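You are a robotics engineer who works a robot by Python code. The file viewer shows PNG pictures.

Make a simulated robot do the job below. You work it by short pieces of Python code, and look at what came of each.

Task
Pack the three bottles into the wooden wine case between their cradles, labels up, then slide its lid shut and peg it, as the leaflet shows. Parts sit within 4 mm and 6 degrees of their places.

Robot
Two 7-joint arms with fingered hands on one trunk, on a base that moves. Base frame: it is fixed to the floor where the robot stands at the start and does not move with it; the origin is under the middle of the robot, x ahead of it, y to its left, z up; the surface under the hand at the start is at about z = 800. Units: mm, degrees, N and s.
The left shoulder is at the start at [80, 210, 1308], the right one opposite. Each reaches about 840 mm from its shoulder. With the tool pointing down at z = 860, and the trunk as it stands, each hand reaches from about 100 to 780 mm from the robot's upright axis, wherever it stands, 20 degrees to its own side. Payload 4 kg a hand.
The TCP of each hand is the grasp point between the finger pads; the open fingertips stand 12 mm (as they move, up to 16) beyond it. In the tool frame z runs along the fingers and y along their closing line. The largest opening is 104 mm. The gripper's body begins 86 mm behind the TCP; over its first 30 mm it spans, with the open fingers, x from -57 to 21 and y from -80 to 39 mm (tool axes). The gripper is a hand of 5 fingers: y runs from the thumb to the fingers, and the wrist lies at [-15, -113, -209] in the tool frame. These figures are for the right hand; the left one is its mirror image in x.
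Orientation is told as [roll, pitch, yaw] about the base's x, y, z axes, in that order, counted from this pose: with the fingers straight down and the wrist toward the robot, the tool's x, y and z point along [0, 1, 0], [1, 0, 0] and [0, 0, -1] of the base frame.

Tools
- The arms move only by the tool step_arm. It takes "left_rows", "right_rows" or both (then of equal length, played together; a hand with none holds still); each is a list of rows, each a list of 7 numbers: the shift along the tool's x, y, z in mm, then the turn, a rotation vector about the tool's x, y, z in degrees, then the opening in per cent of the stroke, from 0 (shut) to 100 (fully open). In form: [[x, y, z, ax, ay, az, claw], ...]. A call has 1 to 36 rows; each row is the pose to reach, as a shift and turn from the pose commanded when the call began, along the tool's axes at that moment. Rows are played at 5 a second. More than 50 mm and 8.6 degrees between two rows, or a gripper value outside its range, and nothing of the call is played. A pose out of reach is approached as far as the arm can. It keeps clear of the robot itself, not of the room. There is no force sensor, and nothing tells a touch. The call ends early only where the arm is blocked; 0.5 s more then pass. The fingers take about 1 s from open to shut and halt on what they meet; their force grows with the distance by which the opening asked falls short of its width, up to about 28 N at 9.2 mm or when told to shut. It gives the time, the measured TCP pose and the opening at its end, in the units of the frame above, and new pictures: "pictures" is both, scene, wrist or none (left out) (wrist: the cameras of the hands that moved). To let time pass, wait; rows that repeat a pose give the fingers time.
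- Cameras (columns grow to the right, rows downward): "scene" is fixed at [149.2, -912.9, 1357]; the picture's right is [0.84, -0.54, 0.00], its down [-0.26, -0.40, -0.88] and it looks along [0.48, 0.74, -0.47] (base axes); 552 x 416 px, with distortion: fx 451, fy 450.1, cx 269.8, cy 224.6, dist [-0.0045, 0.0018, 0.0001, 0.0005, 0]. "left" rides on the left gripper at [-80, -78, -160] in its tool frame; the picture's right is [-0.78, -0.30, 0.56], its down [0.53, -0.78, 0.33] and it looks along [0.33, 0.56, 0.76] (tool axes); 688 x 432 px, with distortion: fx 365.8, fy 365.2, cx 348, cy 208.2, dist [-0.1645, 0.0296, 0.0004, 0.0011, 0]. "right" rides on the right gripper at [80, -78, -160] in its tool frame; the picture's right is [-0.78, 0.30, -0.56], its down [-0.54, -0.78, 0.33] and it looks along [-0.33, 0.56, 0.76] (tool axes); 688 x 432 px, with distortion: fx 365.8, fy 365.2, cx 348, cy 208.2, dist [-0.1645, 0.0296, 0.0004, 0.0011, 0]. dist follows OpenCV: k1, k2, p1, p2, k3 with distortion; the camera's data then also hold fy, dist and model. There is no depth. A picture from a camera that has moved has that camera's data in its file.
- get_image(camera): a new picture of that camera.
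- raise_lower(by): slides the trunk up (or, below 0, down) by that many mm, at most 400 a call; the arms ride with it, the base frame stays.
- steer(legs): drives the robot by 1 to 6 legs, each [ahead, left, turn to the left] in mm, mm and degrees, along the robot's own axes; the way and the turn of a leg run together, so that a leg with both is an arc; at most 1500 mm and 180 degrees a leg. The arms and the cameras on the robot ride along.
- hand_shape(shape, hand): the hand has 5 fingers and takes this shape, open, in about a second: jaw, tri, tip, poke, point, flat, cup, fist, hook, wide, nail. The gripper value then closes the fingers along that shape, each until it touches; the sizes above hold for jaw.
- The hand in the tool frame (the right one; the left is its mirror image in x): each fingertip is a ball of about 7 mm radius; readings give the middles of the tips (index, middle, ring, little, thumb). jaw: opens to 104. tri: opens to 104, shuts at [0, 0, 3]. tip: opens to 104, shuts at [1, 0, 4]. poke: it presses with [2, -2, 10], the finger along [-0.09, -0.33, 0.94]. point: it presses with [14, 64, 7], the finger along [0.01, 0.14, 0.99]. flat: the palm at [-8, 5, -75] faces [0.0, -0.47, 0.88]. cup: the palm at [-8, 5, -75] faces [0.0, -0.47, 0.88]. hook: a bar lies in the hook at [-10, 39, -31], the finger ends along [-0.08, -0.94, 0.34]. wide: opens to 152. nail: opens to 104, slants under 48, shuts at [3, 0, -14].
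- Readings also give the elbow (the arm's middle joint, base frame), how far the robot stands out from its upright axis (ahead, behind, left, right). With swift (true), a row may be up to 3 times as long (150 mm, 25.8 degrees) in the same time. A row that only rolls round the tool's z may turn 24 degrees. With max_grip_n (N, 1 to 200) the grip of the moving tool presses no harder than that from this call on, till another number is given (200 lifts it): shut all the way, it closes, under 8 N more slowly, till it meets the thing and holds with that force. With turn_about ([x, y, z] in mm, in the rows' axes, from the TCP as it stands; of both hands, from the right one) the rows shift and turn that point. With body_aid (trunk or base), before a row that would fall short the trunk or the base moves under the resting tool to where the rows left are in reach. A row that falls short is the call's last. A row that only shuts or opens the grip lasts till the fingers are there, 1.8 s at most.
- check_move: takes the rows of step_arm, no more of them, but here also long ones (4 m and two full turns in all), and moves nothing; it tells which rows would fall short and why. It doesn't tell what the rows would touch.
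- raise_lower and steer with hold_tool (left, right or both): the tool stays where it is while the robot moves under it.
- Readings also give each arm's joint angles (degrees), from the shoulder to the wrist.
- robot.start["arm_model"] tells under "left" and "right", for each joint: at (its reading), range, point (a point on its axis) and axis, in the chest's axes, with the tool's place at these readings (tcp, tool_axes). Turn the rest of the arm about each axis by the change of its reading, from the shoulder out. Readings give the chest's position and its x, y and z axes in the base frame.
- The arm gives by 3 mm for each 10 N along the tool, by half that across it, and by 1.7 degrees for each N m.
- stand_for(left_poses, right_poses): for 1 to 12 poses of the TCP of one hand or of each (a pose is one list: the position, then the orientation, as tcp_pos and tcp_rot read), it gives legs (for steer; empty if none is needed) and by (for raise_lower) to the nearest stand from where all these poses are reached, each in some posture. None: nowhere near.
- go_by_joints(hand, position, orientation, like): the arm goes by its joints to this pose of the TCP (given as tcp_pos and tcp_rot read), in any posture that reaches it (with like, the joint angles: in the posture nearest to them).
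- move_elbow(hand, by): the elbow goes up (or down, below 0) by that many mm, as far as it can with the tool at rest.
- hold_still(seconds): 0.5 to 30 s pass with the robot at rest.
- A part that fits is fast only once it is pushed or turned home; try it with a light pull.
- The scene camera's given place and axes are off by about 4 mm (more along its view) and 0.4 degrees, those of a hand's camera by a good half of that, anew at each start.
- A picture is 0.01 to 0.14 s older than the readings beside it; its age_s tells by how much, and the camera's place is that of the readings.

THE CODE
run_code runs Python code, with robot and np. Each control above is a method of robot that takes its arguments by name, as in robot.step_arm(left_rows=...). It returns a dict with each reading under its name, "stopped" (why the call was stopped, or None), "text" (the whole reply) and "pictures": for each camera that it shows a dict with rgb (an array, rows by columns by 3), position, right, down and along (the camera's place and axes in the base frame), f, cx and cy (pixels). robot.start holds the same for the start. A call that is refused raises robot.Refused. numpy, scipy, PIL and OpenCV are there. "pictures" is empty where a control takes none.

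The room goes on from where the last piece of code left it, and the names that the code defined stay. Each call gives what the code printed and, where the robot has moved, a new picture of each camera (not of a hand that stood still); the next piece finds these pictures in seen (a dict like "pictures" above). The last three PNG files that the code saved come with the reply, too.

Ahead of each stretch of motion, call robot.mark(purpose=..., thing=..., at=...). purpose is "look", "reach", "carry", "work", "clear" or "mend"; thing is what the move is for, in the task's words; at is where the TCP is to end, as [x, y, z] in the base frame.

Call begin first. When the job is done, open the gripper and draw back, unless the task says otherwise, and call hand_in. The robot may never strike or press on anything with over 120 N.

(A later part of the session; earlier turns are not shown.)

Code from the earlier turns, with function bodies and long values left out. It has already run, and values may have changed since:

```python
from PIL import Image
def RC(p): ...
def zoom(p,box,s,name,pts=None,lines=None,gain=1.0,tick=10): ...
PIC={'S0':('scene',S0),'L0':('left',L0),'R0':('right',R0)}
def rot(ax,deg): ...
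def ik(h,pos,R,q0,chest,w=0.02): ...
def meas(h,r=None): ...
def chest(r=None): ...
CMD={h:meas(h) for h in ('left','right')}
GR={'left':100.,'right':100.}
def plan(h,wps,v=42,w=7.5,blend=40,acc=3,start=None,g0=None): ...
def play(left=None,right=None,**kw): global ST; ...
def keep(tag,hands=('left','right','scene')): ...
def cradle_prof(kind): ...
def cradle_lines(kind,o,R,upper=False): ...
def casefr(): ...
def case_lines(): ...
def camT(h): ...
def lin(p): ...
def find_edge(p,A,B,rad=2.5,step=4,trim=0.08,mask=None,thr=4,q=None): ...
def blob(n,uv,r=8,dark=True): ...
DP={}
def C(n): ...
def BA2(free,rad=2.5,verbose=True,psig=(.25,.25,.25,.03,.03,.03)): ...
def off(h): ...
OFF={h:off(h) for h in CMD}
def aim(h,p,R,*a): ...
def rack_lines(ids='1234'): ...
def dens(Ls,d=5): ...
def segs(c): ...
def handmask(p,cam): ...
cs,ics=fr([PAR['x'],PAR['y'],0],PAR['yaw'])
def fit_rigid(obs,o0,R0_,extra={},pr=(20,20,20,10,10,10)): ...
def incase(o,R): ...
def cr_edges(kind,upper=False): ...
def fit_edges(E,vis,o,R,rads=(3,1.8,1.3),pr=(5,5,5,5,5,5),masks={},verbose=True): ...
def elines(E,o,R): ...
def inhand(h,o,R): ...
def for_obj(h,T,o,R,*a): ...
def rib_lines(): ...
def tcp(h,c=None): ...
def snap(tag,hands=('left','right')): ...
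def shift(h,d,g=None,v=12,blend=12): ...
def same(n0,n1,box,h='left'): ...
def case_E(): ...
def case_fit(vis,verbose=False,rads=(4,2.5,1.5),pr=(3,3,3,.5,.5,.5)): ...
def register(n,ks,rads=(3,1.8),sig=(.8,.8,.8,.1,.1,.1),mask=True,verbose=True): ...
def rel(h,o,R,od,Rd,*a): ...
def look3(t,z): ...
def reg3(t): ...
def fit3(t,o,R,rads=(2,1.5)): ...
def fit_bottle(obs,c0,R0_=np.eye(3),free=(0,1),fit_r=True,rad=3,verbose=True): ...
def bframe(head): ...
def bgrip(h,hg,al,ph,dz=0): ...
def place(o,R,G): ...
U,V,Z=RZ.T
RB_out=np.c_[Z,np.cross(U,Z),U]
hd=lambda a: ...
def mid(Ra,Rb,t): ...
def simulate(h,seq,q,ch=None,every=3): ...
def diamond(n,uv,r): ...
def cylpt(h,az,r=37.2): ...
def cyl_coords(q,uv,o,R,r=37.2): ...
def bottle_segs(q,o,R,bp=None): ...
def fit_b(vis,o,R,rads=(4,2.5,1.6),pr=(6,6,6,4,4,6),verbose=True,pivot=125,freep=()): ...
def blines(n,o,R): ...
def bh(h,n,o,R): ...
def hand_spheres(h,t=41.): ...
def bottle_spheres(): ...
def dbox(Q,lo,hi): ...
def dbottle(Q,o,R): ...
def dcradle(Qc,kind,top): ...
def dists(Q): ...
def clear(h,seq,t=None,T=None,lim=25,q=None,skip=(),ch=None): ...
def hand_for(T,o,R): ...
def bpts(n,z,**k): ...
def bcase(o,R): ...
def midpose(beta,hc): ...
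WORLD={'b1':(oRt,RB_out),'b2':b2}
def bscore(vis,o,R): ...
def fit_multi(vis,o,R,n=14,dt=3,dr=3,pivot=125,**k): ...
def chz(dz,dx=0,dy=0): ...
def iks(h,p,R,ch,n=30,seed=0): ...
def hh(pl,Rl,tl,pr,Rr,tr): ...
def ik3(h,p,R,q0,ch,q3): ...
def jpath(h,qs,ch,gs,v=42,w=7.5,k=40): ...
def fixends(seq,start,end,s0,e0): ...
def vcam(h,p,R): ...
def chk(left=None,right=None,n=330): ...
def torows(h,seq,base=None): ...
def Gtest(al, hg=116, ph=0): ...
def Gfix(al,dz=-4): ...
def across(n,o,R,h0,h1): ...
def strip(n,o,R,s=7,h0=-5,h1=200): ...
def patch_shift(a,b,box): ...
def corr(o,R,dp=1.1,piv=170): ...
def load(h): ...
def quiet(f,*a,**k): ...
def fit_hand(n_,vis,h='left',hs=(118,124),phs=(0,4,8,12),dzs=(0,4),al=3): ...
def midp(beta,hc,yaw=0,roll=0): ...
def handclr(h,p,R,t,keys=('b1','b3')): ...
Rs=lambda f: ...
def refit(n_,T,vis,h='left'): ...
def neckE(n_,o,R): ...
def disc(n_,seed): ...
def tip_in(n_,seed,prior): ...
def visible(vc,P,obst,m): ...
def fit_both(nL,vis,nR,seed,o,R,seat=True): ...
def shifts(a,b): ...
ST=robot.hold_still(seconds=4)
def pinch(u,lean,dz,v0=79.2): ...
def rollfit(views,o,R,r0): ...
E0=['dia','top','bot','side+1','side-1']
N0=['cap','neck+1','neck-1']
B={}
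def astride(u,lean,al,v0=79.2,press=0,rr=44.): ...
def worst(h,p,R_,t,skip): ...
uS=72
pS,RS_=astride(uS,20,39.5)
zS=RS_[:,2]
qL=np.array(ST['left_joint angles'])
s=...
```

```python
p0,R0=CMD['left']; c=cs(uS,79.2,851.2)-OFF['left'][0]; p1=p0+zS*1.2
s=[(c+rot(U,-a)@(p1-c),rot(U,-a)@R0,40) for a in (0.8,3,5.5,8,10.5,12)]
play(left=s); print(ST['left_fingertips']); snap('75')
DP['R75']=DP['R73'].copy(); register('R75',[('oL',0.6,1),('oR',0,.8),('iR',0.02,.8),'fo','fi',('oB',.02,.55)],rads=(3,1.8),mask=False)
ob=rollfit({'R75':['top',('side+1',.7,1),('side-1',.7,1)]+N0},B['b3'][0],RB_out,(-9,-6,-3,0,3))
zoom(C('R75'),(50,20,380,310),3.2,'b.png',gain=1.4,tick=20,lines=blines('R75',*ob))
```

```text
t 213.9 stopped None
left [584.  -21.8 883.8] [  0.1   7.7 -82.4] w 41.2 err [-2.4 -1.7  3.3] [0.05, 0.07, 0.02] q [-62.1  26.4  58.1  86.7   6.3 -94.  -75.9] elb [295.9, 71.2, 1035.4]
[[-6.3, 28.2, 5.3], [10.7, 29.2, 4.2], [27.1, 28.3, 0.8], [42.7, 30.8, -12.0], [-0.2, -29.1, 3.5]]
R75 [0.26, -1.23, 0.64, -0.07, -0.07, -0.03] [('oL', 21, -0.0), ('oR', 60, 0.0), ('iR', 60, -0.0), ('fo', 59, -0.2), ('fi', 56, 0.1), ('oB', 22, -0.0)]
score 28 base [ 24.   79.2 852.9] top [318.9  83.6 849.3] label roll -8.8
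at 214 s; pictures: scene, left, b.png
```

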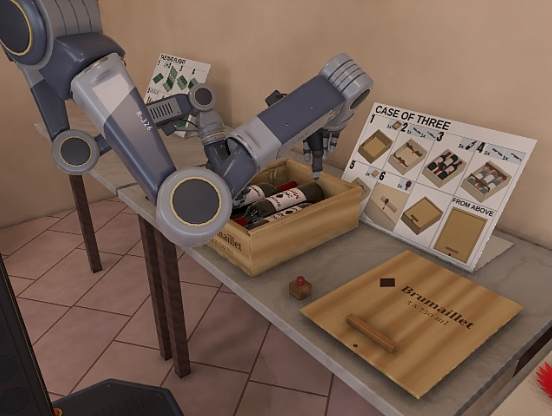

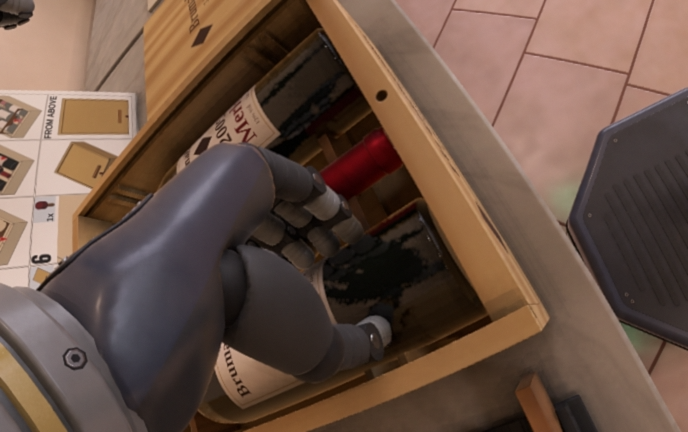

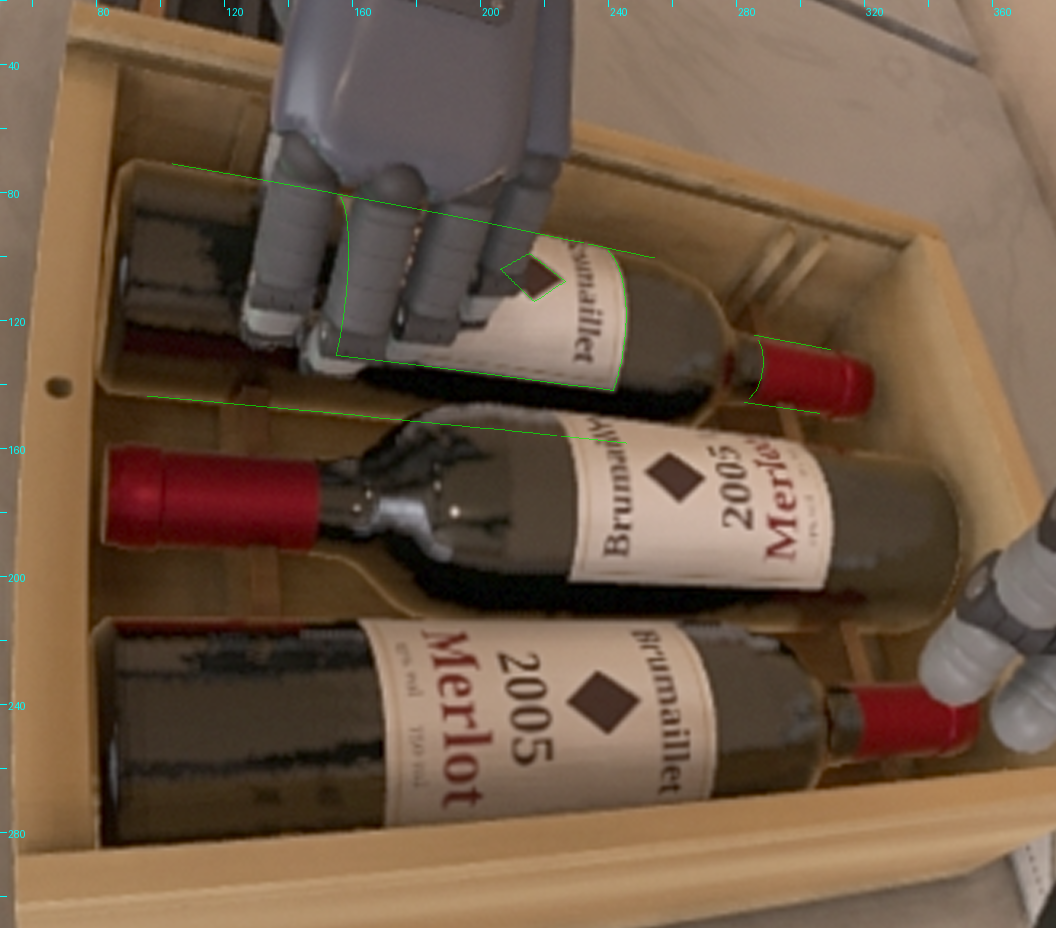

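```python
def rshift(a,b):
    a,b=PIC[a][1],PIC[b][1]; f=lambda box:np.round(patch_shift(a,b,box),2).tolist()
    print('b1',f((175,220,270,272)),'b2',f((235,155,300,198)),'b3',f((222,98,243,135)),'case',f((55,270,150,320)),f((55,100,80,200)),f((280,70,345,110)),'crF',f((118,190,140,210)),'b2 cap',f((82,158,150,193)),'b1 cap',f((310,230,340,258)))
rshift('R73','R74'); rshift('R74','R75')
def neckgrip(h,u,v0,lean,pitch,dz):
    """index toward the front; lean>0: hand leans to the right; pitch>0: hand leans to the front"""
    a,f=np.radians(lean),np.radians(pitch); z0=-Z*np.cos(a)+V*np.sin(a); y=(-V*np.cos(a)-Z*np.sin(a))*(1 if h=='left' else -1); z=z0*np.cos(f)+U*np.sin(f)
    return cs(u,v0,851.3)+dz*z0,np.c_[np.cross(y,z),y,z]
def worsts(h,p,R_,t,skip,n=3):
    A=hand_spheres(h,t); Q=A[:,:3]@R_.T+p; dd=dists(Q); mm={k:((v-A[:,3]).min(),A[(v-A[:,3]).argmin(),:3].round().astype(int).tolist()) for k,v in dd.items() if k not in skip}; ks=sorted(mm,key=lambda k:mm[k][0])[:n]; return ['%s %.1f %s'%(k,mm[k][0],mm[k][1]) for k in ks]
for u,pitch,dz in ((288,35,0),(289,40,0),(288,40,-2),(290,45,0)):
    for lean in (12,6,0):
        print(u,pitch,dz,lean,worsts('left',*neckgrip('left',u,79.8,lean,pitch,dz),22,('b3',),4))
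```

```text
b1 [0.42, 0.11] b2 [0.32, 0.22] b3 [0.47, 0.07] case [0.52, -0.27] [0.62, -0.27] [0.48, 0.19] crF [0.21, -0.55] b2 cap [0.38, 0.11] b1 cap [0.09, 0.01]
b1 [-0.21, -0.02] b2 [-0.18, 0.05] b3 [-0.21, -1.67] case [-0.31, -0.11] [-0.16, 0.03] [-0.1, -0.01] crF [-0.38, -0.55] b2 cap [-0.09, -0.14] b1 cap [-0.13, -0.09]
288 35 0 12 ['crB -8.4 [-6, 30, -10]', 'b2 -6.3 [11, 43, -33]', 'wallB 2.0 [43, 22, -12]', 'wallL 9.5 [-1, -28, -55]']
288 35 0 6 ['crB -8.4 [-6, 30, -10]', 'b2 -1.4 [11, 40, -25]', 'wallB 2.0 [43, 22, -12]', 'wallL 4.4 [-1, -28, -55]']
288 35 0 0 ['crB -5.5 [-6, 28, -5]', 'wallL -0.4 [-1, -28, -55]', 'wallB 2.0 [43, 22, -12]', 'b2 3.0 [11, 37, -18]']
289 40 0 12 ['crB -7.8 [-6, 30, -10]', 'b2 -6.8 [11, 43, -33]', 'wallB 4.1 [43, 22, -12]', 'wallL 4.9 [-80, -78, -166]']
289 40 0 6 ['crB -7.8 [-6, 30, -10]', 'b2 -1.7 [11, 43, -33]', 'wallL 2.4 [-80, -78, -166]', 'wallB 4.1 [43, 22, -12]']
289 40 0 0 ['crB -6.2 [-6, 30, -10]', 'wallL -0.4 [-1, -28, -55]', 'b2 2.7 [-6, 37, -33]', 'wallB 4.1 [43, 22, -12]']
288 40 -2 12 ['crB -8.8 [-6, 30, -10]', 'b2 -6.0 [11, 43, -33]', 'wallB 5.1 [43, 22, -12]', 'wallL 6.7 [-80, -78, -166]']
288 40 -2 6 ['crB -7.4 [-6, 30, -10]', 'b2 -0.7 [11, 40, -25]', 'wallL 4.0 [-80, -78, -166]', 'wallB 5.1 [43, 22, -12]']
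288 40 -2 0 ['crB -5.5 [-6, 28, -5]', 'wallL -0.4 [-1, -28, -55]', 'b2 3.4 [-6, 35, -25]', 'wallB 5.1 [43, 22, -12]']
290 45 0 12 ['crB -9.0 [-6, 33, -18]', 'wallL -7.4 [-80, -78, -166]', 'b2 -7.3 [11, 43, -33]', 'wallB 6.4 [43, 22, -12]']
290 45 0 6 ['crB -7.1 [-6, 30, -10]', 'wallL -6.2 [-80, -78, -166]', 'b2 -2.4 [11, 43, -33]', 'wallB 6.4 [43, 22, -12]']
290 45 0 0 ['crB -6.8 [-6, 30, -10]', 'wallL -4.6 [15, -50, -126]', 'b2 1.7 [-6, 37, -33]', 'wallB 6.4 [43, 22, -12]']
at 214 s; pictures: none, as the robot has not moved
```

```python
def allclr(h,p,R_,t,own):
    A=hand_spheres(h,t); Q=A[:,:3]@R_.T+p; dd=dists(Q); mm={k:(v-A[:,3]) for k,v in dd.items()}
    tipish=(A[:,2]>-7)&(np.abs(A[:,0])<15); mm[own]=np.where(tipish,99,mm[own])
    Qc=ics(Q); Qc[:,1]=np.abs(Qc[:,1]); mm['rib']=np.minimum(dbox(Qc,(262.7,117.7,800),(285,125,897)),dbox(Qc,(55.7,117.7,800),(78,125,897)))-A[:,3]
    ks=sorted(mm,key=lambda k:mm[k].min())[:2]; return ' '.join('%s %.1f'%(k,mm[k].min()) for k in ks)
for u,pitch,dz in ((258,30,-7),(258,35,-6),(258,40,-6),(259,40,-7),(258,45,-6),(257,35,-8)):
    print(u,pitch,dz,[ (l_,allclr('left',*neckgrip('left',u,79.8,l_,pitch,dz),t,'b3')) for l_,t in ((12,21),(9,21),(9,24),(0,21),(-2,21))])
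p,R_=neckgrip('left',258,79.8,9,38,-6.5)
for nm,x in (('index',(-6,21,4)),('middle',(11,21,4)),('ring',(28,21,0)),('thumb',(0,-21,3))): print(nm,(ics(p+R_@x)-[0,79.8,851.3]).round(1))
print(ik('left',p,R_,np.array(ST['left_joint angles']),chest()))
```

```text
258 30 -7 [(12, 'crB -4.7 b2 -2.2'), (9, 'crB -3.6 b2 0.4'), (9, 'crB -4.0 b2 -1.5'), (0, 'crB -0.2 wallL 0.1'), (-2, 'wallL -1.7 crB 0.6')]
258 35 -6 [(12, 'crB -4.7 b2 -2.8'), (9, 'crB -3.5 b2 -0.3'), (9, 'crB -4.0 b2 -2.2'), (0, 'crB -0.2 wallL 0.1'), (-2, 'wallL -1.6 crB 0.6')]
258 40 -6 [(12, 'crB -3.7 b2 -3.4'), (9, 'crB -2.5 b3 -0.6'), (9, 'crB -3.0 b2 -2.4'), (0, 'b3 -0.6 wallL 0.1'), (-2, 'wallL -1.5 b3 -0.6')]
259 40 -7 [(12, 'b2 -2.8 crB -2.8'), (9, 'crB -1.6 b2 -0.1'), (9, 'crB -2.1 b2 -2.0'), (0, 'wallL 0.1 b3 0.6'), (-2, 'wallL -1.5 b3 0.6')]
258 45 -6 [(12, 'b2 -4.0 b3 -3.0'), (9, 'wallL -3.7 b3 -3.0'), (9, 'wallL -3.7 b2 -2.8'), (0, 'b3 -3.0 wallL -0.4'), (-2, 'b3 -3.0 wallL -1.4')]
257 35 -8 [(12, 'crB -2.5 b2 -1.9'), (9, 'crB -1.4 b2 0.7'), (9, 'crB -1.9 b2 -1.2'), (0, 'wallL 0.1 crB 2.0'), (-2, 'wallL -1.7 b3 2.3')]
index [255.7 -20.7  -3.6]
middle [269.1 -22.3   6.7]
ring [280.1 -24.5  20.2]
thumb [259.8  20.1   7.4]
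(array([ -45.8,   31.3,   51.1,   65.9,    7.8,  -53.7, -109. ]), np.float64(0.010845961187038573))
at 214 s; pictures: none, as the robot has not moved
```

```python
def neckgrip2(h,u,v0,lean,pitch,dz,yaw=0):
    p,R_=neckgrip(h,u,v0,lean,pitch,dz); z0=-Z*np.cos(np.radians(lean))+V*np.sin(np.radians(lean)); return p,rot(z0,yaw)@R_
for u,pitch,dz in ((258,10,-2),(258,15,-2),(258,20,-2),(258,25,-2),(258,20,-4),(257,20,0)):
    print(u,pitch,dz)
    for l_,t in ((32,24),(28,24),(24,21),(20,21),(16,21),(16,24),(13,21)):
        print('    ',l_,t,allclr('right',*neckgrip('right',u,79.8,l_,pitch,dz),t,'b3'))
p,R_=neckgrip('right',258,79.8,24,20,-2)
for nm,x in (('index',(6,21,4)),('middle',(-11,21,4)),('ring',(-28,21,0)),('thumb',(0,-21,3))): print(nm,(ics(p+R_@x)-[0,79.8,851.3]).round(1))
print(ik('right',p,R_,np.array(ST['right_joint angles']),chest()))
```

```text
258 10 -2
     32 24 b2 -11.1 crB 3.5
     28 24 b2 -8.0 crB 2.0
     24 21 b2 -2.8 crB -0.7
     20 21 crB -2.0 b2 0.6
     16 21 crB -3.4 rib -1.6
     16 24 rib -3.3 crB -2.6
     13 21 crB -4.5 rib -4.1
258 15 -2
     32 24 b2 -11.4 crB 3.5
     28 24 b2 -8.1 crB 2.9
     24 21 b2 -2.9 crB 0.2
     20 21 crB -1.1 b2 0.4
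     16 21 crB -2.5 rib -1.1
     16 24 rib -2.6 crB -1.6
     13 21 crB -3.5 rib -3.4
258 20 -2
     32 24 b2 -11.8 crB 3.3
     28 24 b2 -8.3 crB 3.3
     24 21 b2 -3.2 crB 1.2
     20 21 crB -0.1 b2 0.1
     16 21 crB -1.5 rib 0.2
     16 24 rib -1.7 crB -0.7
     13 21 crB -2.5 rib -1.6
258 25 -2
     32 24 b2 -12.2 wallR 1.6
     28 24 b2 -8.4 crB 3.0
     24 21 b2 -3.4 crB 2.1
     20 21 b2 -0.3 crB 0.8
     16 21 crB -0.5 rib 1.3
     16 24 rib -0.9 b2 0.3
     13 21 crB -1.5 rib -0.3
258 20 -4
     32 24 b2 -11.2 crB 3.3
     28 24 b2 -8.1 crB 3.3
     24 21 b2 -2.8 crB 3.0
     20 21 b2 0.6 crB 1.7
     16 21 crB 0.4 rib 0.8
     16 24 rib -1.2 b2 0.8
     13 21 rib -1.2 crB -0.6
257 20 0
     32 24 b2 -12.3 b3 3.6
     28 24 b2 -8.4 crB 2.1
     24 21 b2 -3.5 crB -0.6
     20 21 crB -1.9 b2 -0.4
     16 21 crB -3.3 rib 0.1
     16 24 crB -2.5 rib -1.7
     13 21 crB -4.3 rib -1.5
index [253.7  20.7   5.1]
middle [269.7  18.4  10.4]
ring [284.3  14.5  19.1]
thumb [259.  -18.9  -9.3]
(array([   2.3,   48.1,  -38.6,   22.1,  102.5,  -60.4, -123.7]), np.float64(0.06102674166079695))
at 214 s; pictures: none, as the robot has not moved
```

```python
p0,R0=CMD['left']; pT,RT_=neckgrip('left',250,78,10,12,-92)
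s=plan('left',[(p0-R0[:,2]*22,R0,40,14),(p0-R0[:,2]*55+U*45,mid(R0,RT_,.3),40,30),aim('left',pT,RT_,40)],v=32,blend=16)
clear('left',s[2:],q=np.array(ST['left_joint angles']),lim=20); chk(left=s)
robot.mark(purpose='mend',thing='second bottle (turn its label upright by the neck)',at=neckgrip('left',256,79.8,10,12,-2)[0].round(0).tolist())
play(left=s)
ST=robot.hand_shape(shape='tip',hand='left'); GR['left']=100; print(ST['left_fingertips'],ST['left_width'],ST['left_shape']); snap('76',('left','right','scene'))
zoom(C('R76'),(150,0,420,200),4.5,'b.png',gain=1.4,tick=20); zoom(C('S76'),(170,60,330,220),6,'a.png',gain=1.4,tick=20)
```

```text
7 rows; closest: {('hand', 'wallL'): (18.1, 0)}
9 rows: every row is in reach left 
t 216.5 stopped None
left [761.2 -11.2 942.7] [ 12.    9.8 -82.8] w 42.1 err [-3.4 -1.4  2. ] [0.13, 0.2, -0.33] q [-35.9  51.6  45.3  57.8  -7.9 -84.5 -88.4] elb [428.3, 43.7, 1111.7]
[[-0.3, 58.2, 2.2], [8.6, -4.0, -44.7], [23.9, -6.5, -52.9], [35.5, -9.1, -56.0], [0.3, -59.4, 2.1]] 93.7 tip
at 218 s; pictures: scene, left, b.png, a.png
```

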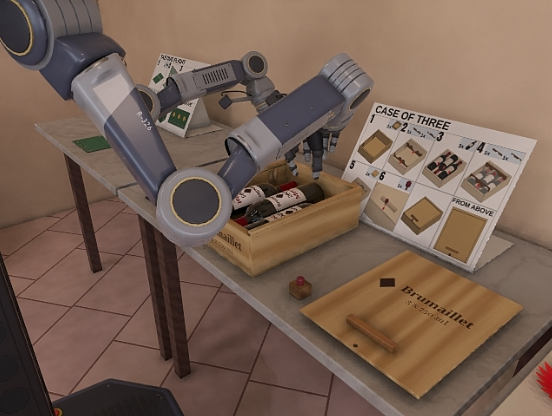

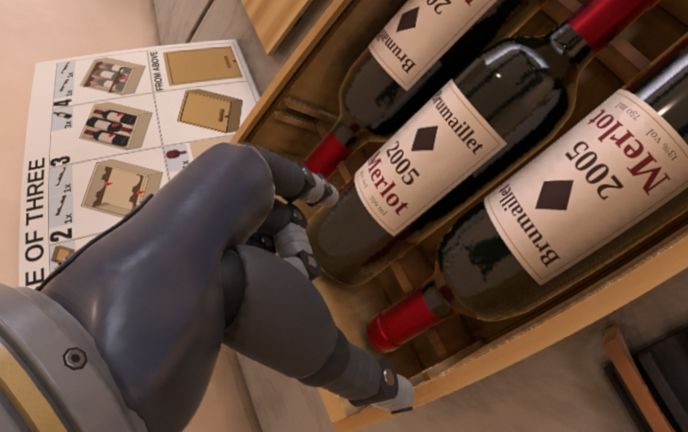

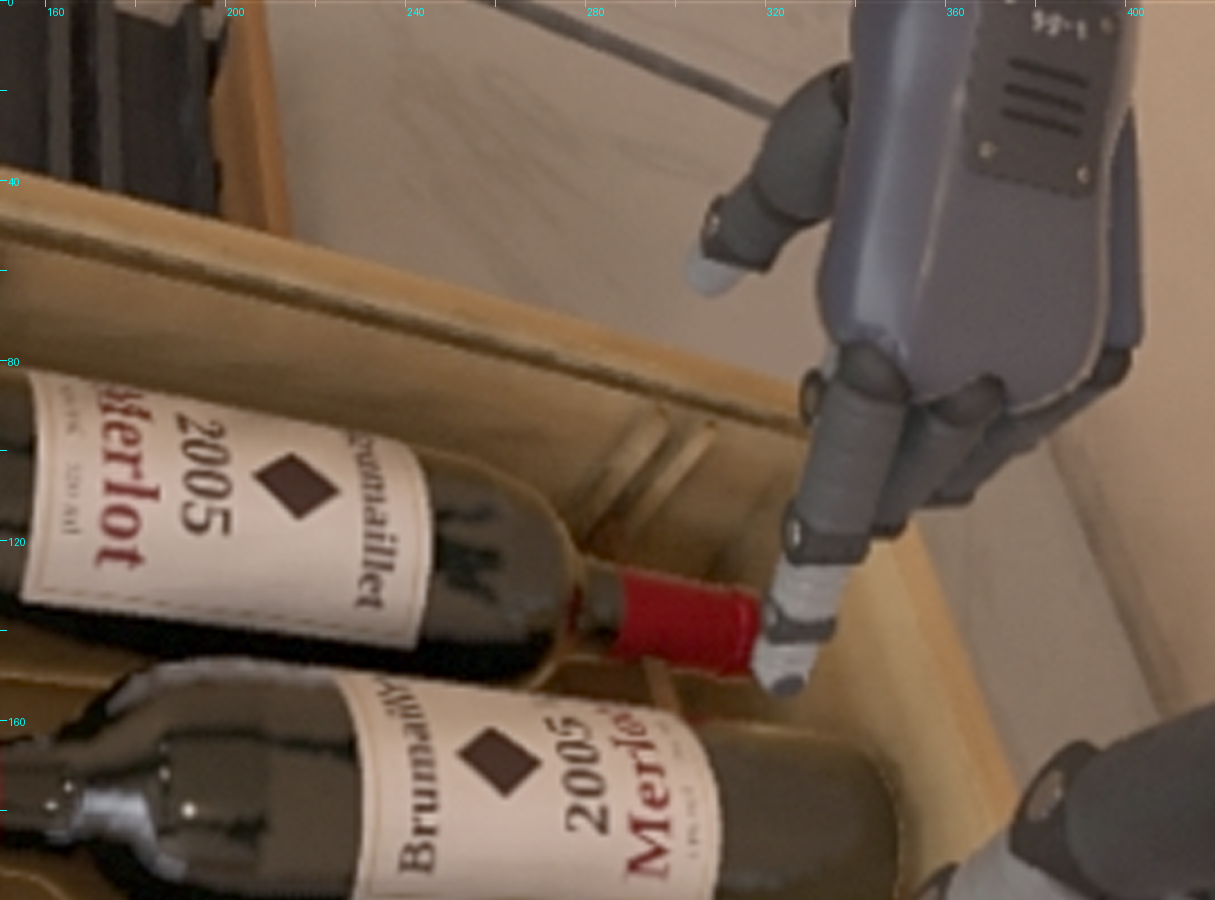

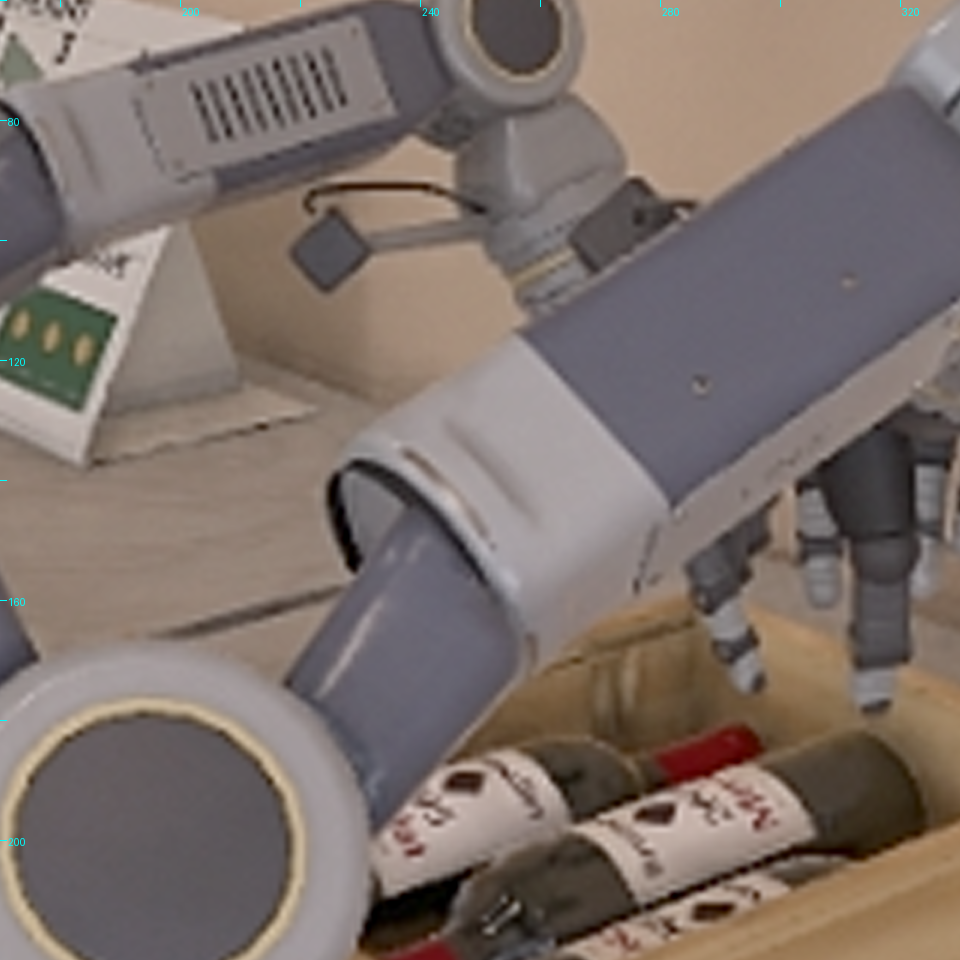

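```python
hand_spheres_jaw=hand_spheres; SHAPE={'left':'tip','right':'jaw'}
def hand_spheres(h,t=41.):
    if SHAPE[h]=='jaw': return hand_spheres_jaw(h,t)
    k=(t-8)/33.; out=[]
    def chain(pts,rs,n=3):
        for a,b,ra,rb in zip(pts[:-1],pts[1:],rs[:-1],rs[1:]):
            for s in np.linspace(0,1,n+1): out.append(np.r_[np.array(a)*(1-s)+np.array(b)*s,ra*(1-s)+rb*s])
    pip=min(28+21*k,57); dip=18+29*k if k<1 else 47+(t-41)*.6
    chain([(-10,30,-80),(-4,pip,-33),(-1,dip,-10),(0,t,3.5)],[11,9,8,7.2])
    for x,dz in ((10,0),(26,-6),(40,-14)): chain([(x+2,30,-80),(x,28,-32+dz),(x,4,-28+dz),(x-2,-5,-45+dz)],[11,9,8,7.2])
    chain([(0,-t,3),(-1,-t-7+4*k,-17),(-1,-20-(t-8)*.55,-55),(0,-22-(t-8)*.2,-85)],[7.5,9.5,16,17])
    for x in (-5,20,42): chain([(x,22,-88),(x*.8,-10,-110),(x*.7+3,-35,-118)],[16,18,20])
    chain([(15,-50,-126),(15,-113,-209)],[44,46]); out.append(np.r_[-80,-78,-166,26]); out.append(np.r_[-55,-82,-168,14])
    A=np.array(out)
    if h=='right': A[:,0]*=-1
    return A
for u,pitch,dz in ((257,8,-3),(257,14,-3),(257,14,-5)):
    print(u,pitch,dz,[(l_,allclr('left',*neckgrip('left',u,79.8,l_,pitch,dz),t,'b3')) for l_,t in ((12,20),(10,20),(7,24.5),(0,20),(0,23),(-2,20))])
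OFF['left']=(np.array([-2.6,-.9,1.6]),off('left')[1])
pN,RN_=neckgrip('left',257,79.8,7,12,-30)
s=plan('left',[aim('left',pN+Z*32,RN_,40,14),aim('left',pN,RN_,33,14)],v=14,blend=10)
clear('left',s,lim=12); chk(left=s); print([round(x[2]) for x in s])
```

```text
257 8 -3 [(12, 'b2 1.0 b3 3.8'), (10, 'b2 2.5 b3 3.8'), (7, 'b2 1.4 rib 4.8'), (0, 'wallL 0.7 rib 3.3'), (0, 'wallL -1.0 rib 2.0'), (-2, 'wallL -1.3 rib 2.3')]
257 14 -3 [(12, 'b2 0.6 b3 3.1'), (10, 'b2 2.2 b3 3.1'), (7, 'b2 1.2 crB 4.6'), (0, 'wallL 0.7 b3 3.1'), (0, 'wallL -1.0 crB 4.6'), (-2, 'wallL -1.2 b3 3.1')]
257 14 -5 [(12, 'b2 1.4 b3 4.1'), (10, 'b2 2.9 b3 4.0'), (7, 'b2 1.7 crB 4.7'), (0, 'wallL 0.7 b3 4.0'), (0, 'wallL -1.0 crB 4.6'), (-2, 'wallL -1.3 b3 4.0')]
7 rows; closest: {('hand', 'wallL'): (8.4, 4), ('hand', 'b2'): (10.5, 6)}
7 rows: every row is in reach left 
[94, 76, 57, 42, 37, 34, 33]
at 220 s; pictures: scene
```

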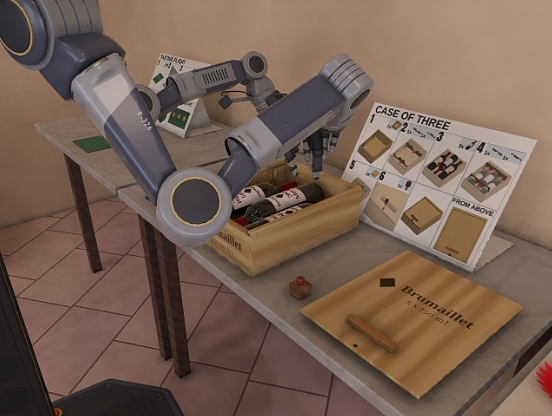

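```python
p0,R0=CMD['left']
s=[(p0,R0,36)]+plan('left',[aim('left',pN,RN_,33,16)],v=16,blend=10,g0=36)
play(left=s); print(ST['left_fingertips']); snap('77')
register('L77',[('oL',.45,.95),('iL',.45,.9),('oR',.4,.7),'rbL0','rbL3'],rads=(4,2.5,1.8))
pt,Rt=tcp('left',PIC['L77'][1]); print('tcp by camera',ics(pt+DP['L77'][:3]*0).round(1),'by reading',ics(meas('left')[0]).round(1),'wanted',ics(pN).round(1))
o,R=fit_b({'L77':['dia','top',('side+1',.4,1),('side-1',.4,1),'bodyHi+1','bodyHi-1']},*B['b3'],rads=(4,2.5,1.8),pr=(2,2,2,.2,.2,4)); bcase(o,R)
qc=C('L77'); t_,Rc_=camT('left'); Rr=RC(qc).T@Rc_; pr_=qc['position']-Rr@t_; print('tcp registered',ics(pr_).round(1),'neck in tool',(Rr.T@(o+R[:,2]*233-pr_)).round(1),'wanted',(RN_.T@(cs(257,79.8,851.3)-pN)).round(1))
zoom(C('L77'),(220,120,560,432),3,'a.png',gain=1.5,tick=20,lines=blines('L77',o,R))
```

```text
t 225.6 stopped None
left [767.2   5.3 880.8] [ 12.    6.9 -82.3] w 35.4 err [-3.6 -1.   1.3] [-0.02, 0.14, -0.03] q [-31.7  47.9  47.   50.7  -2.8 -76.  -93.8] elb [425.9, 66.3, 1094.4]
[[-0.6, 24.2, 3.9], [8.8, -3.1, -47.5], [25.3, -7.9, -54.9], [37.3, -8.7, -61.2], [-0.5, -25.6, 2.8]]
L77 [0.6, 3.42, 7.02, 0.23, -0.05, -0.05] [('oL', 25, 0.3), ('iL', 33, -0.2), ('rbL0', 3, -0.4)]
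tcp by camera [257.1  75.5 881.4] by reading [256.   76.2 880.8] wanted [257.   76.1 881.1]
sd [0.38, 0.22, 0.18, 0.15, 0.24, 0.31] [('L77', 'dia', 2, 0.5), ('L77', 'top', 26, -0.0), ('L77', 'side-1', 42, 0.1), ('L77', 'bodyHi+1', 9, -0.2), ('L77', 'bodyHi-1', 15, -0.5)]
base [ 25.2  81.3 854.3] top [320.2  80.2 850.7] label roll -10.2
tcp registered [263.5  74.  873.7] neck in tool [-9.9 -3.7 21.2] wanted [-6.2  0.  29.3]
at 226 s; pictures: scene, left, a.png
```

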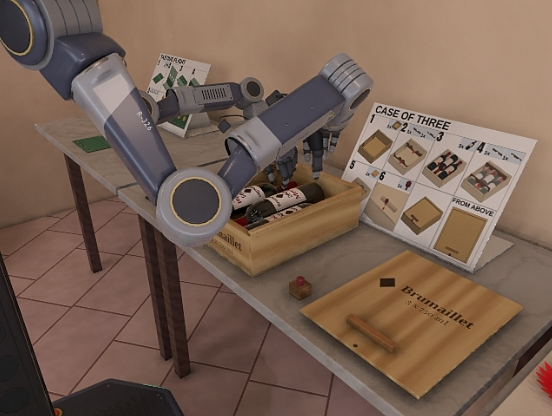

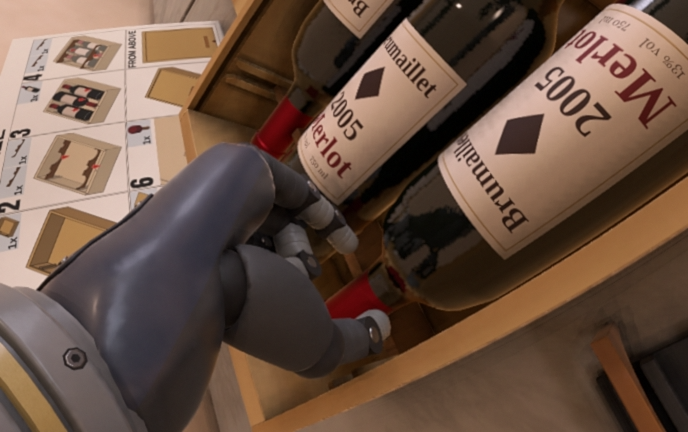

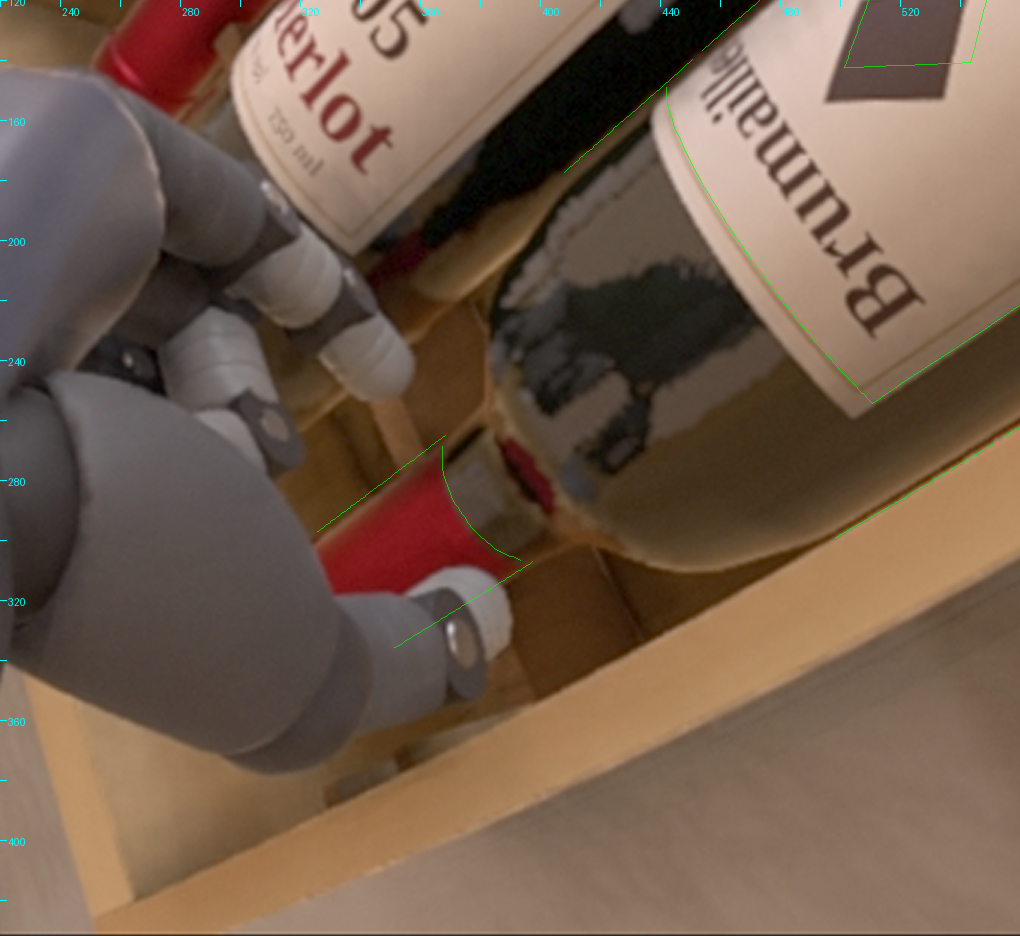

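```python
DP['L77']=np.zeros(6)
VN=['dia','top',('side-1',.3,1),'cap',('neck+1',0,.6),'bodyHi+1']
def bestfit(views,o,R,rolls,**k):
    best=None
    for r_ in rolls:
      for du in (-1.5,0,1.5):
        a,b=fit_b(views,o+U*du,rot(U,-r_)@R,rads=(4,2.5,1.8),verbose=False,**k); sc=bscore(views,a,b)
        if best is None or sc>best[0]: best=(sc,a,b)
    print('score',best[0],end=' '); bcase(*best[1:]); return best[1:]
o,R=bestfit({'L77':VN},B['b3'][0],RB_out,(-12,-10,-8,-6),pr=(1.5,1.5,2,.25,.25,6))
pt,Rt=tcp('left',PIC['L77'][1]); print('neck in tool',(Rt.T@(o+R[:,2]*233-pt)).round(1),'wanted',(RN_.T@(cs(257,79.8,851.3)-pN)).round(1))
zoom(C('L77'),(220,60,600,432),2.6,'a.png',gain=1.5,tick=20,lines=blines('L77',o,R))
```

```text
score 112 base [ 25.2  78.8 855.2] top [320.1  78.1 849.7] label roll -8.3
neck in tool [-5.4  1.  30.2] wanted [-6.2  0.  29.3]
at 226 s; pictures: a.png
```

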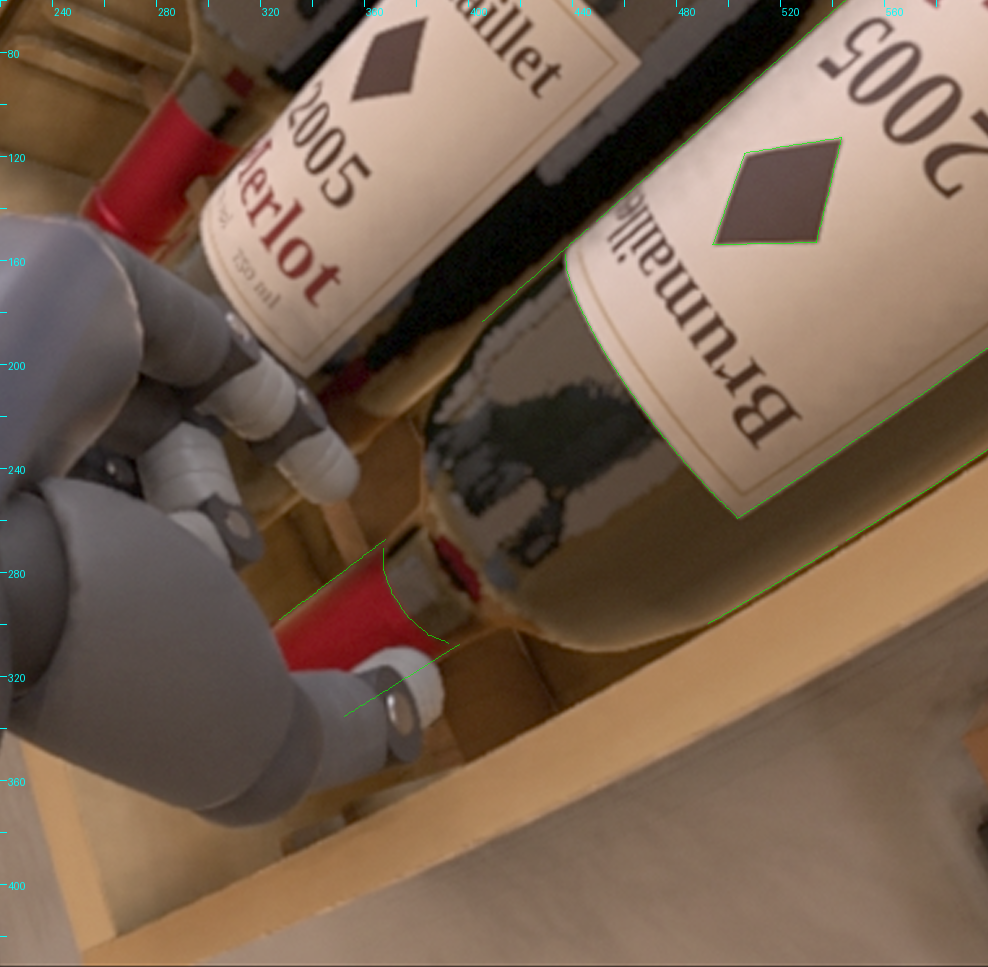

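```python
p0,R0=CMD['left']; cN=p0+R0@np.array([-5.4,.7,29.8])+U*.6
def at_neck(c,lean,pitch,dz,g):
    p,R_=neckgrip('left',0,0,lean,pitch,dz); return (c+p-cs(0,0,851.3),OFF['left'][1].T@R_,g)
s=plan('left',[at_neck(cN,7,12,-12,33)+(12,),at_neck(cN,9,12,-3.5,33)+(7,)],v=12,blend=6)
s+=[at_neck(cN,10.5,12,-3.5,29),at_neck(cN,10.5,12,-3.5,0)]
play(left=s,max_grip_n=200); print(ST['left_fingertips'],ST['left_width']); snap('78')
o,R=bestfit({'L78':VN},o,RB_out,(-10,-8),pr=(1.5,1.5,2,.25,.25,6)); bh('left','L78',o,R)
```

```text
t 227.7 stopped None
left [770.2   8.7 854. ] [ 12.1  10.4 -82.1] w 24.8 err [-1.8 -0.1  1.2] [-0.01, 0.04, 0.15] q [-30.3  47.8  45.1  45.1  -5.3 -71.2 -92.8] elb [427.7, 69.1, 1097.8]
[[-0.5, 19.1, 2.9], [9.0, -3.6, -56.1], [24.8, -7.0, -62.8], [35.8, -6.8, -68.3], [-0.1, -18.1, 2.2]] 24.8
score 130 base [ 25.1  78.2 850.4] top [320.1  80.1 852.6] label roll -8.7
L78 h at tcp 234.1 axis y,z [-0.4  2.2] dir y,z deg [ 0.  11.7] label deg 1.6
at 228 s; pictures: scene, left
```

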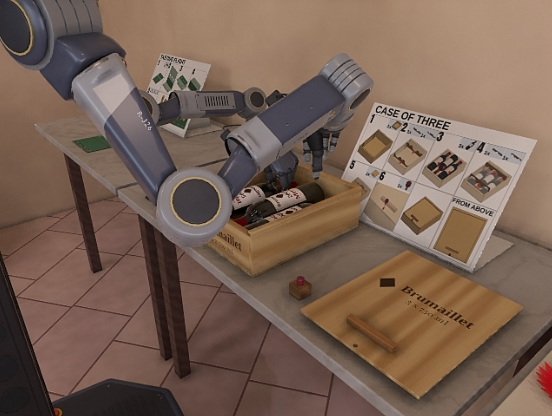

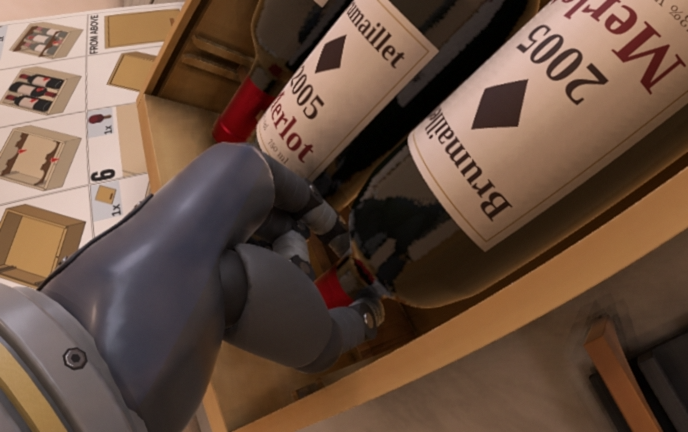

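```python
s=[at_neck(cN+Z*dz,l_,12,-3.5,0) for l_,dz in ((9.5,.8),(7.3,1.2),(4.8,1.2),(2.3,1.2),(.4,.8),(-.5,0))]
play(left=s); print(ST['left_fingertips'],ST['left_width']); snap('79')
o,R=bestfit({'L79':VN},o,RB_out,(-8,-5,-2,1,3),pr=(1.5,1.5,2,.25,.25,6)); bh('left','L79',o,R); rshift('R78','R79')
```

```text
t 229.3 stopped None
left [769.2   4.5 857.4] [ 12.    1.8 -82.2] w 21.4 err [-2.7 -5.   4.6] [2.36, 0.46, 0.07] q [-29.5  46.8  50.9  47.1   2.  -72.7 -99.7] elb [423.6, 73.4, 1091.9]
[[0.4, 17.0, 2.6], [7.6, -1.3, -58.6], [24.6, -4.0, -66.0], [36.2, -4.6, -71.1], [1.0, -20.3, 2.9]] 21.4
score 133 base [ 25.   82.1 854.3] top [319.9  76.7 850.4] label roll -4.5
L79 h at tcp 235.2 axis y,z [-0.8  6. ] dir y,z deg [ 1.5 12.7] label deg -2.8
b1 [0.16, -1.31] b2 [0.03, -0.76] b3 [-0.3, -2.88] case [0.31, -2.13] [0.55, -1.45] [-1.17, -8.25] crF [0.21, -1.67] b2 cap [0.4, -1.33] b1 cap [-0.32, -0.72]
at 229 s; pictures: scene, left
```

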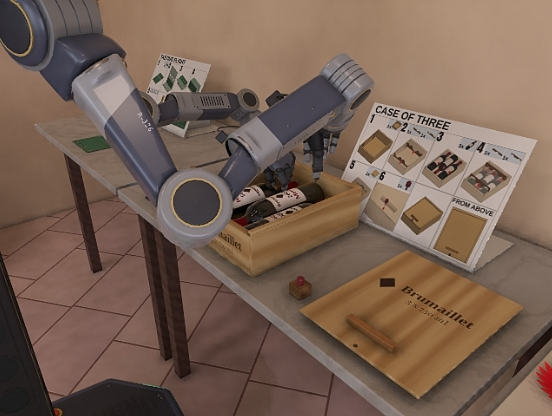

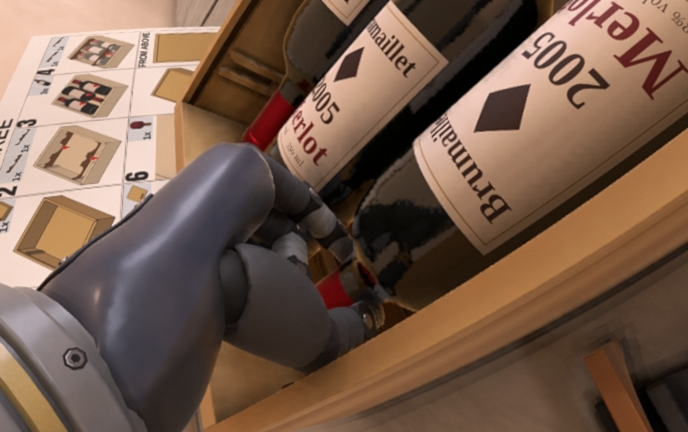

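```python
print(ST['text'][:60])
s=[at_neck(cN+Z*2.5-V*1.5,2.5,12,-3.5,0),at_neck(cN+Z*2.5-V*1.5,3.0,12,-3.5,31),at_neck(cN+Z*2.5,7,12,-6,33),at_neck(cN+Z*2.5,7,12,-6,33)]
play(left=s); print(ST['left_fingertips']); snap('80')
o,R=bestfit({'L80':VN},o,RB_out,(-8,-5,-2,1,3),pr=(1.5,1.5,2,.25,.25,6)); bh('left','L80',o,R); rshift('R78','R80')
a,b=PIC['R78'][1],PIC['R80'][1]; print('floor/table',patch_shift(a,b,(0,0,40,120)),patch_shift(a,b,(400,110,545,200)),patch_shift(a,b,(380,350,480,430)))
I=Image.new('RGB',(1320,900)); I.paste(zoom(C('R79'),(220,20,385,180),4,None,gain=1.5),(0,0)); I.paste(zoom(C('L79'),(250,250,470,432),3,None,gain=1.6),(660,0)); I.save('a.png')
```

```text
time: 229.3
left_tcp_pos: [769.2, 4.5, 857.4]
left_tcp_rot: 
t 230.5 stopped None
left [769.2   8.6 859.9] [ 12.1   7.2 -82. ] w 36.4 err [-2.8 -0.1  2.1] [0.29, 0.08, 0.26] q [-30.6  47.4  48.   47.1  -2.8 -72.4 -95.5] elb [426.1, 68.0, 1091.9]
[[-0.1, 26.1, 4.0], [7.9, -4.5, -51.2], [25.3, -5.4, -61.3], [36.6, -8.3, -65.6], [-0.1, -26.1, 3.3]]
score 126 base [ 23.7  79.3 854.8] top [318.7  77.9 850.3] label roll -7.5
L80 h at tcp 237.2 axis y,z [1.4 8.3] dir y,z deg [ 0.9 12.9] label deg -0.5
b1 [-0.19, -0.12] b2 [-0.14, 0.2] b3 [-1.68, -0.61] case [-0.45, -0.54] [-0.16, -0.46] [0.47, -6.35] crF [-0.35, -0.69] b2 cap [-0.43, -0.41] b1 cap [-0.07, 0.04]
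floor/table [-0.10999999940395355, 0.03999999910593033] [-0.05999999865889549, -0.2199999988079071] [-0.019999999552965164, -0.05999999865889549]
at 230 s; pictures: scene, left, a.png
```

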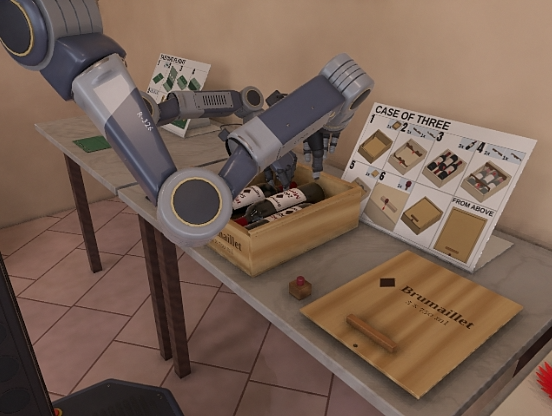

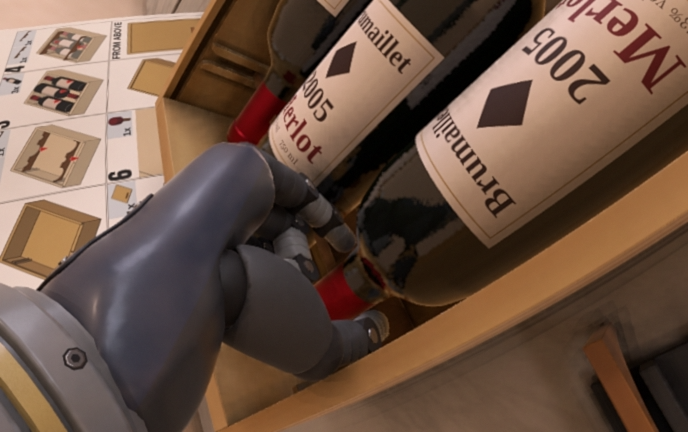

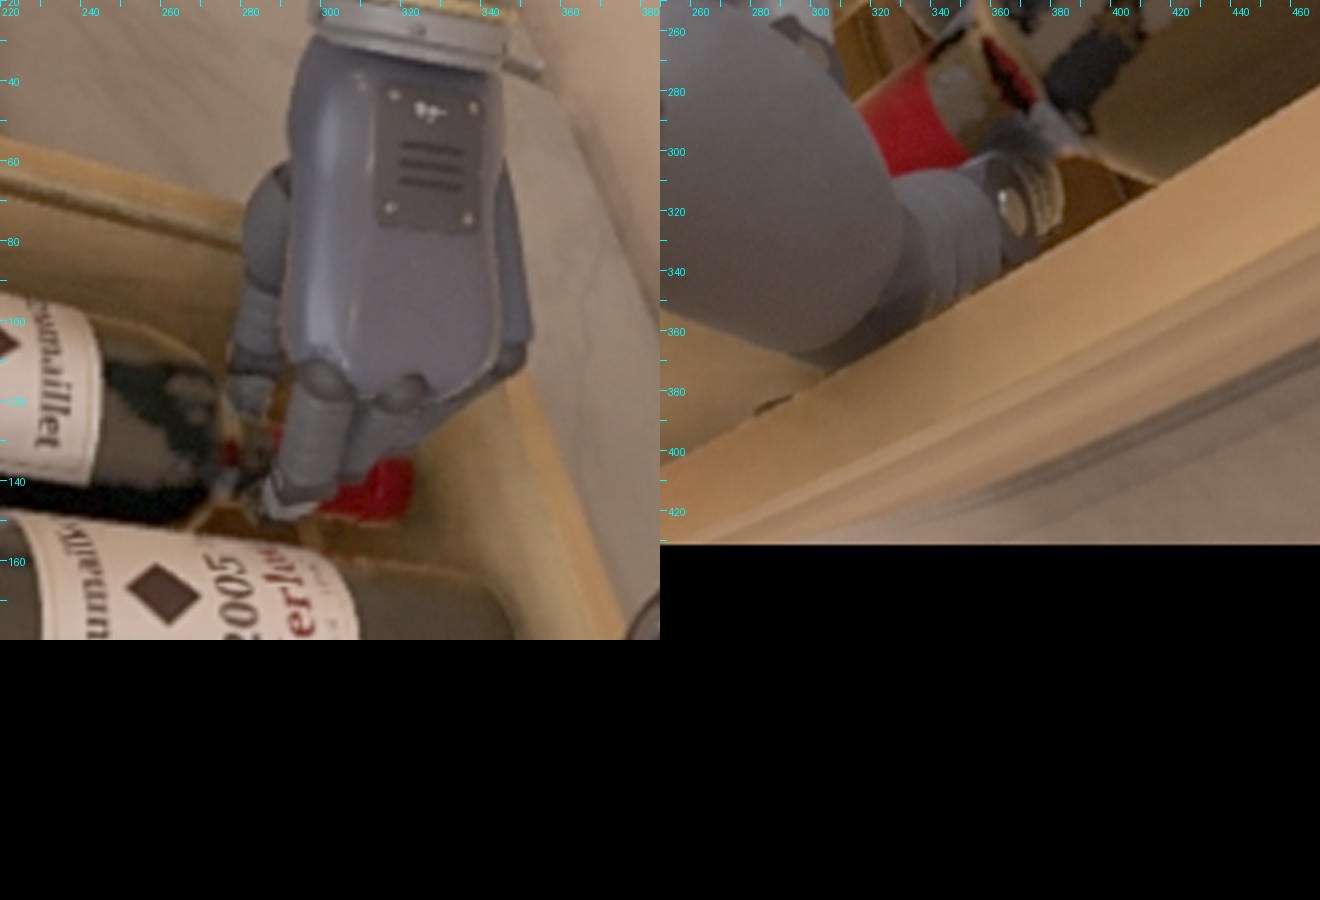

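```python
piv=cN+np.array(cs(62.5,0,814.3)-cs(257.6,0,851.3)); 
def lifted(b,lean,dv,g=0,dz=-2.5):
    p,R_,_=at_neck(cN,lean,12,dz,g); M=rot('z',np.degrees(dv/195.))@rot(V,-b); return (piv+M@(p-piv),M@R_,g)
print(ics(lifted(6,5,-4)[0])-ics(lifted(0,5,0)[0]))
s=[at_neck(cN,9.5,12,-3,32),at_neck(cN,12,12,-2.5,28),at_neck(cN,12,12,-2.5,0)]
play(left=s); print(ST['left_fingertips'],ST['left_width'])
s=[lifted(*x) for x in ((.6,12,0),(2,11,0),(3.8,9,-1),(5.4,6,-3),(6,3,-4),(6,0,-4),(6,-2.5,-4))]
play(left=s); print(ST['left_fingertips'],ST['left_width']); snap('81')
pt,Rt=tcp('left',PIC['L81'][1]); o_,R_=place(pt,Rt,(lambda p,R0:(R0.T@(B['b3'][0]-p),R0.T@rot(U,7.5)@RB_out))(*neckgrip('left',257.6,79.8,12,12,-2.5)))
o,R=bestfit({'L81':VN},o_,R_,(-9,-6,-3,0),pr=(2,2,2,1,1,6)); bh('left','L81',o,R)
zoom(C('L81'),(220,0,688,432),2.2,'a.png',gain=1.5,tick=20,lines=blines('L81',o,R))
```

```text
[-5.2 -3.9 20.2]
t 232.7 stopped None
left [769.6   9.2 854.8] [ 12.3  11.9 -82. ] w 23.2 err [-2.4  0.3  3. ] [0.02, -0.15, 0.21] q [-30.9  48.2  45.4  44.7  -7.5 -70.9 -91.9] elb [428.4, 65.2, 1098.7]
[[0.7, 19.3, 4.4], [8.6, -2.2, -57.7], [25.3, -5.3, -64.6], [36.2, -6.0, -69.7], [0.0, -16.8, 1.5]] 23.2
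t 234.5 stopped None
left [767.8   5.4 871.9] [ 18.2  -1.6 -83.2] w 21.2 err [ 0.5  0.4 -0.1] [1.01, 0.06, 0.53] q [ -33.7   42.2   52.5   56.4    8.8  -72.9 -104.7] elb [401.9, 69.6, 1076.1]
[[0.7, 19.3, 4.4], [8.6, -2.2, -57.7], [25.2, -4.9, -64.8], [36.8, -6.0, -69.6], [0.7, -17.5, 1.9]] 21.2
score 132 base [ 21.6  81.3 852.4] top [315.9  73.  871.1] label roll -3.9
L81 h at tcp 236.2 axis y,z [1.8 5.3] dir y,z deg [ 0.9 14.6] label deg -5.8
at 235 s; pictures: scene, left, a.png
```

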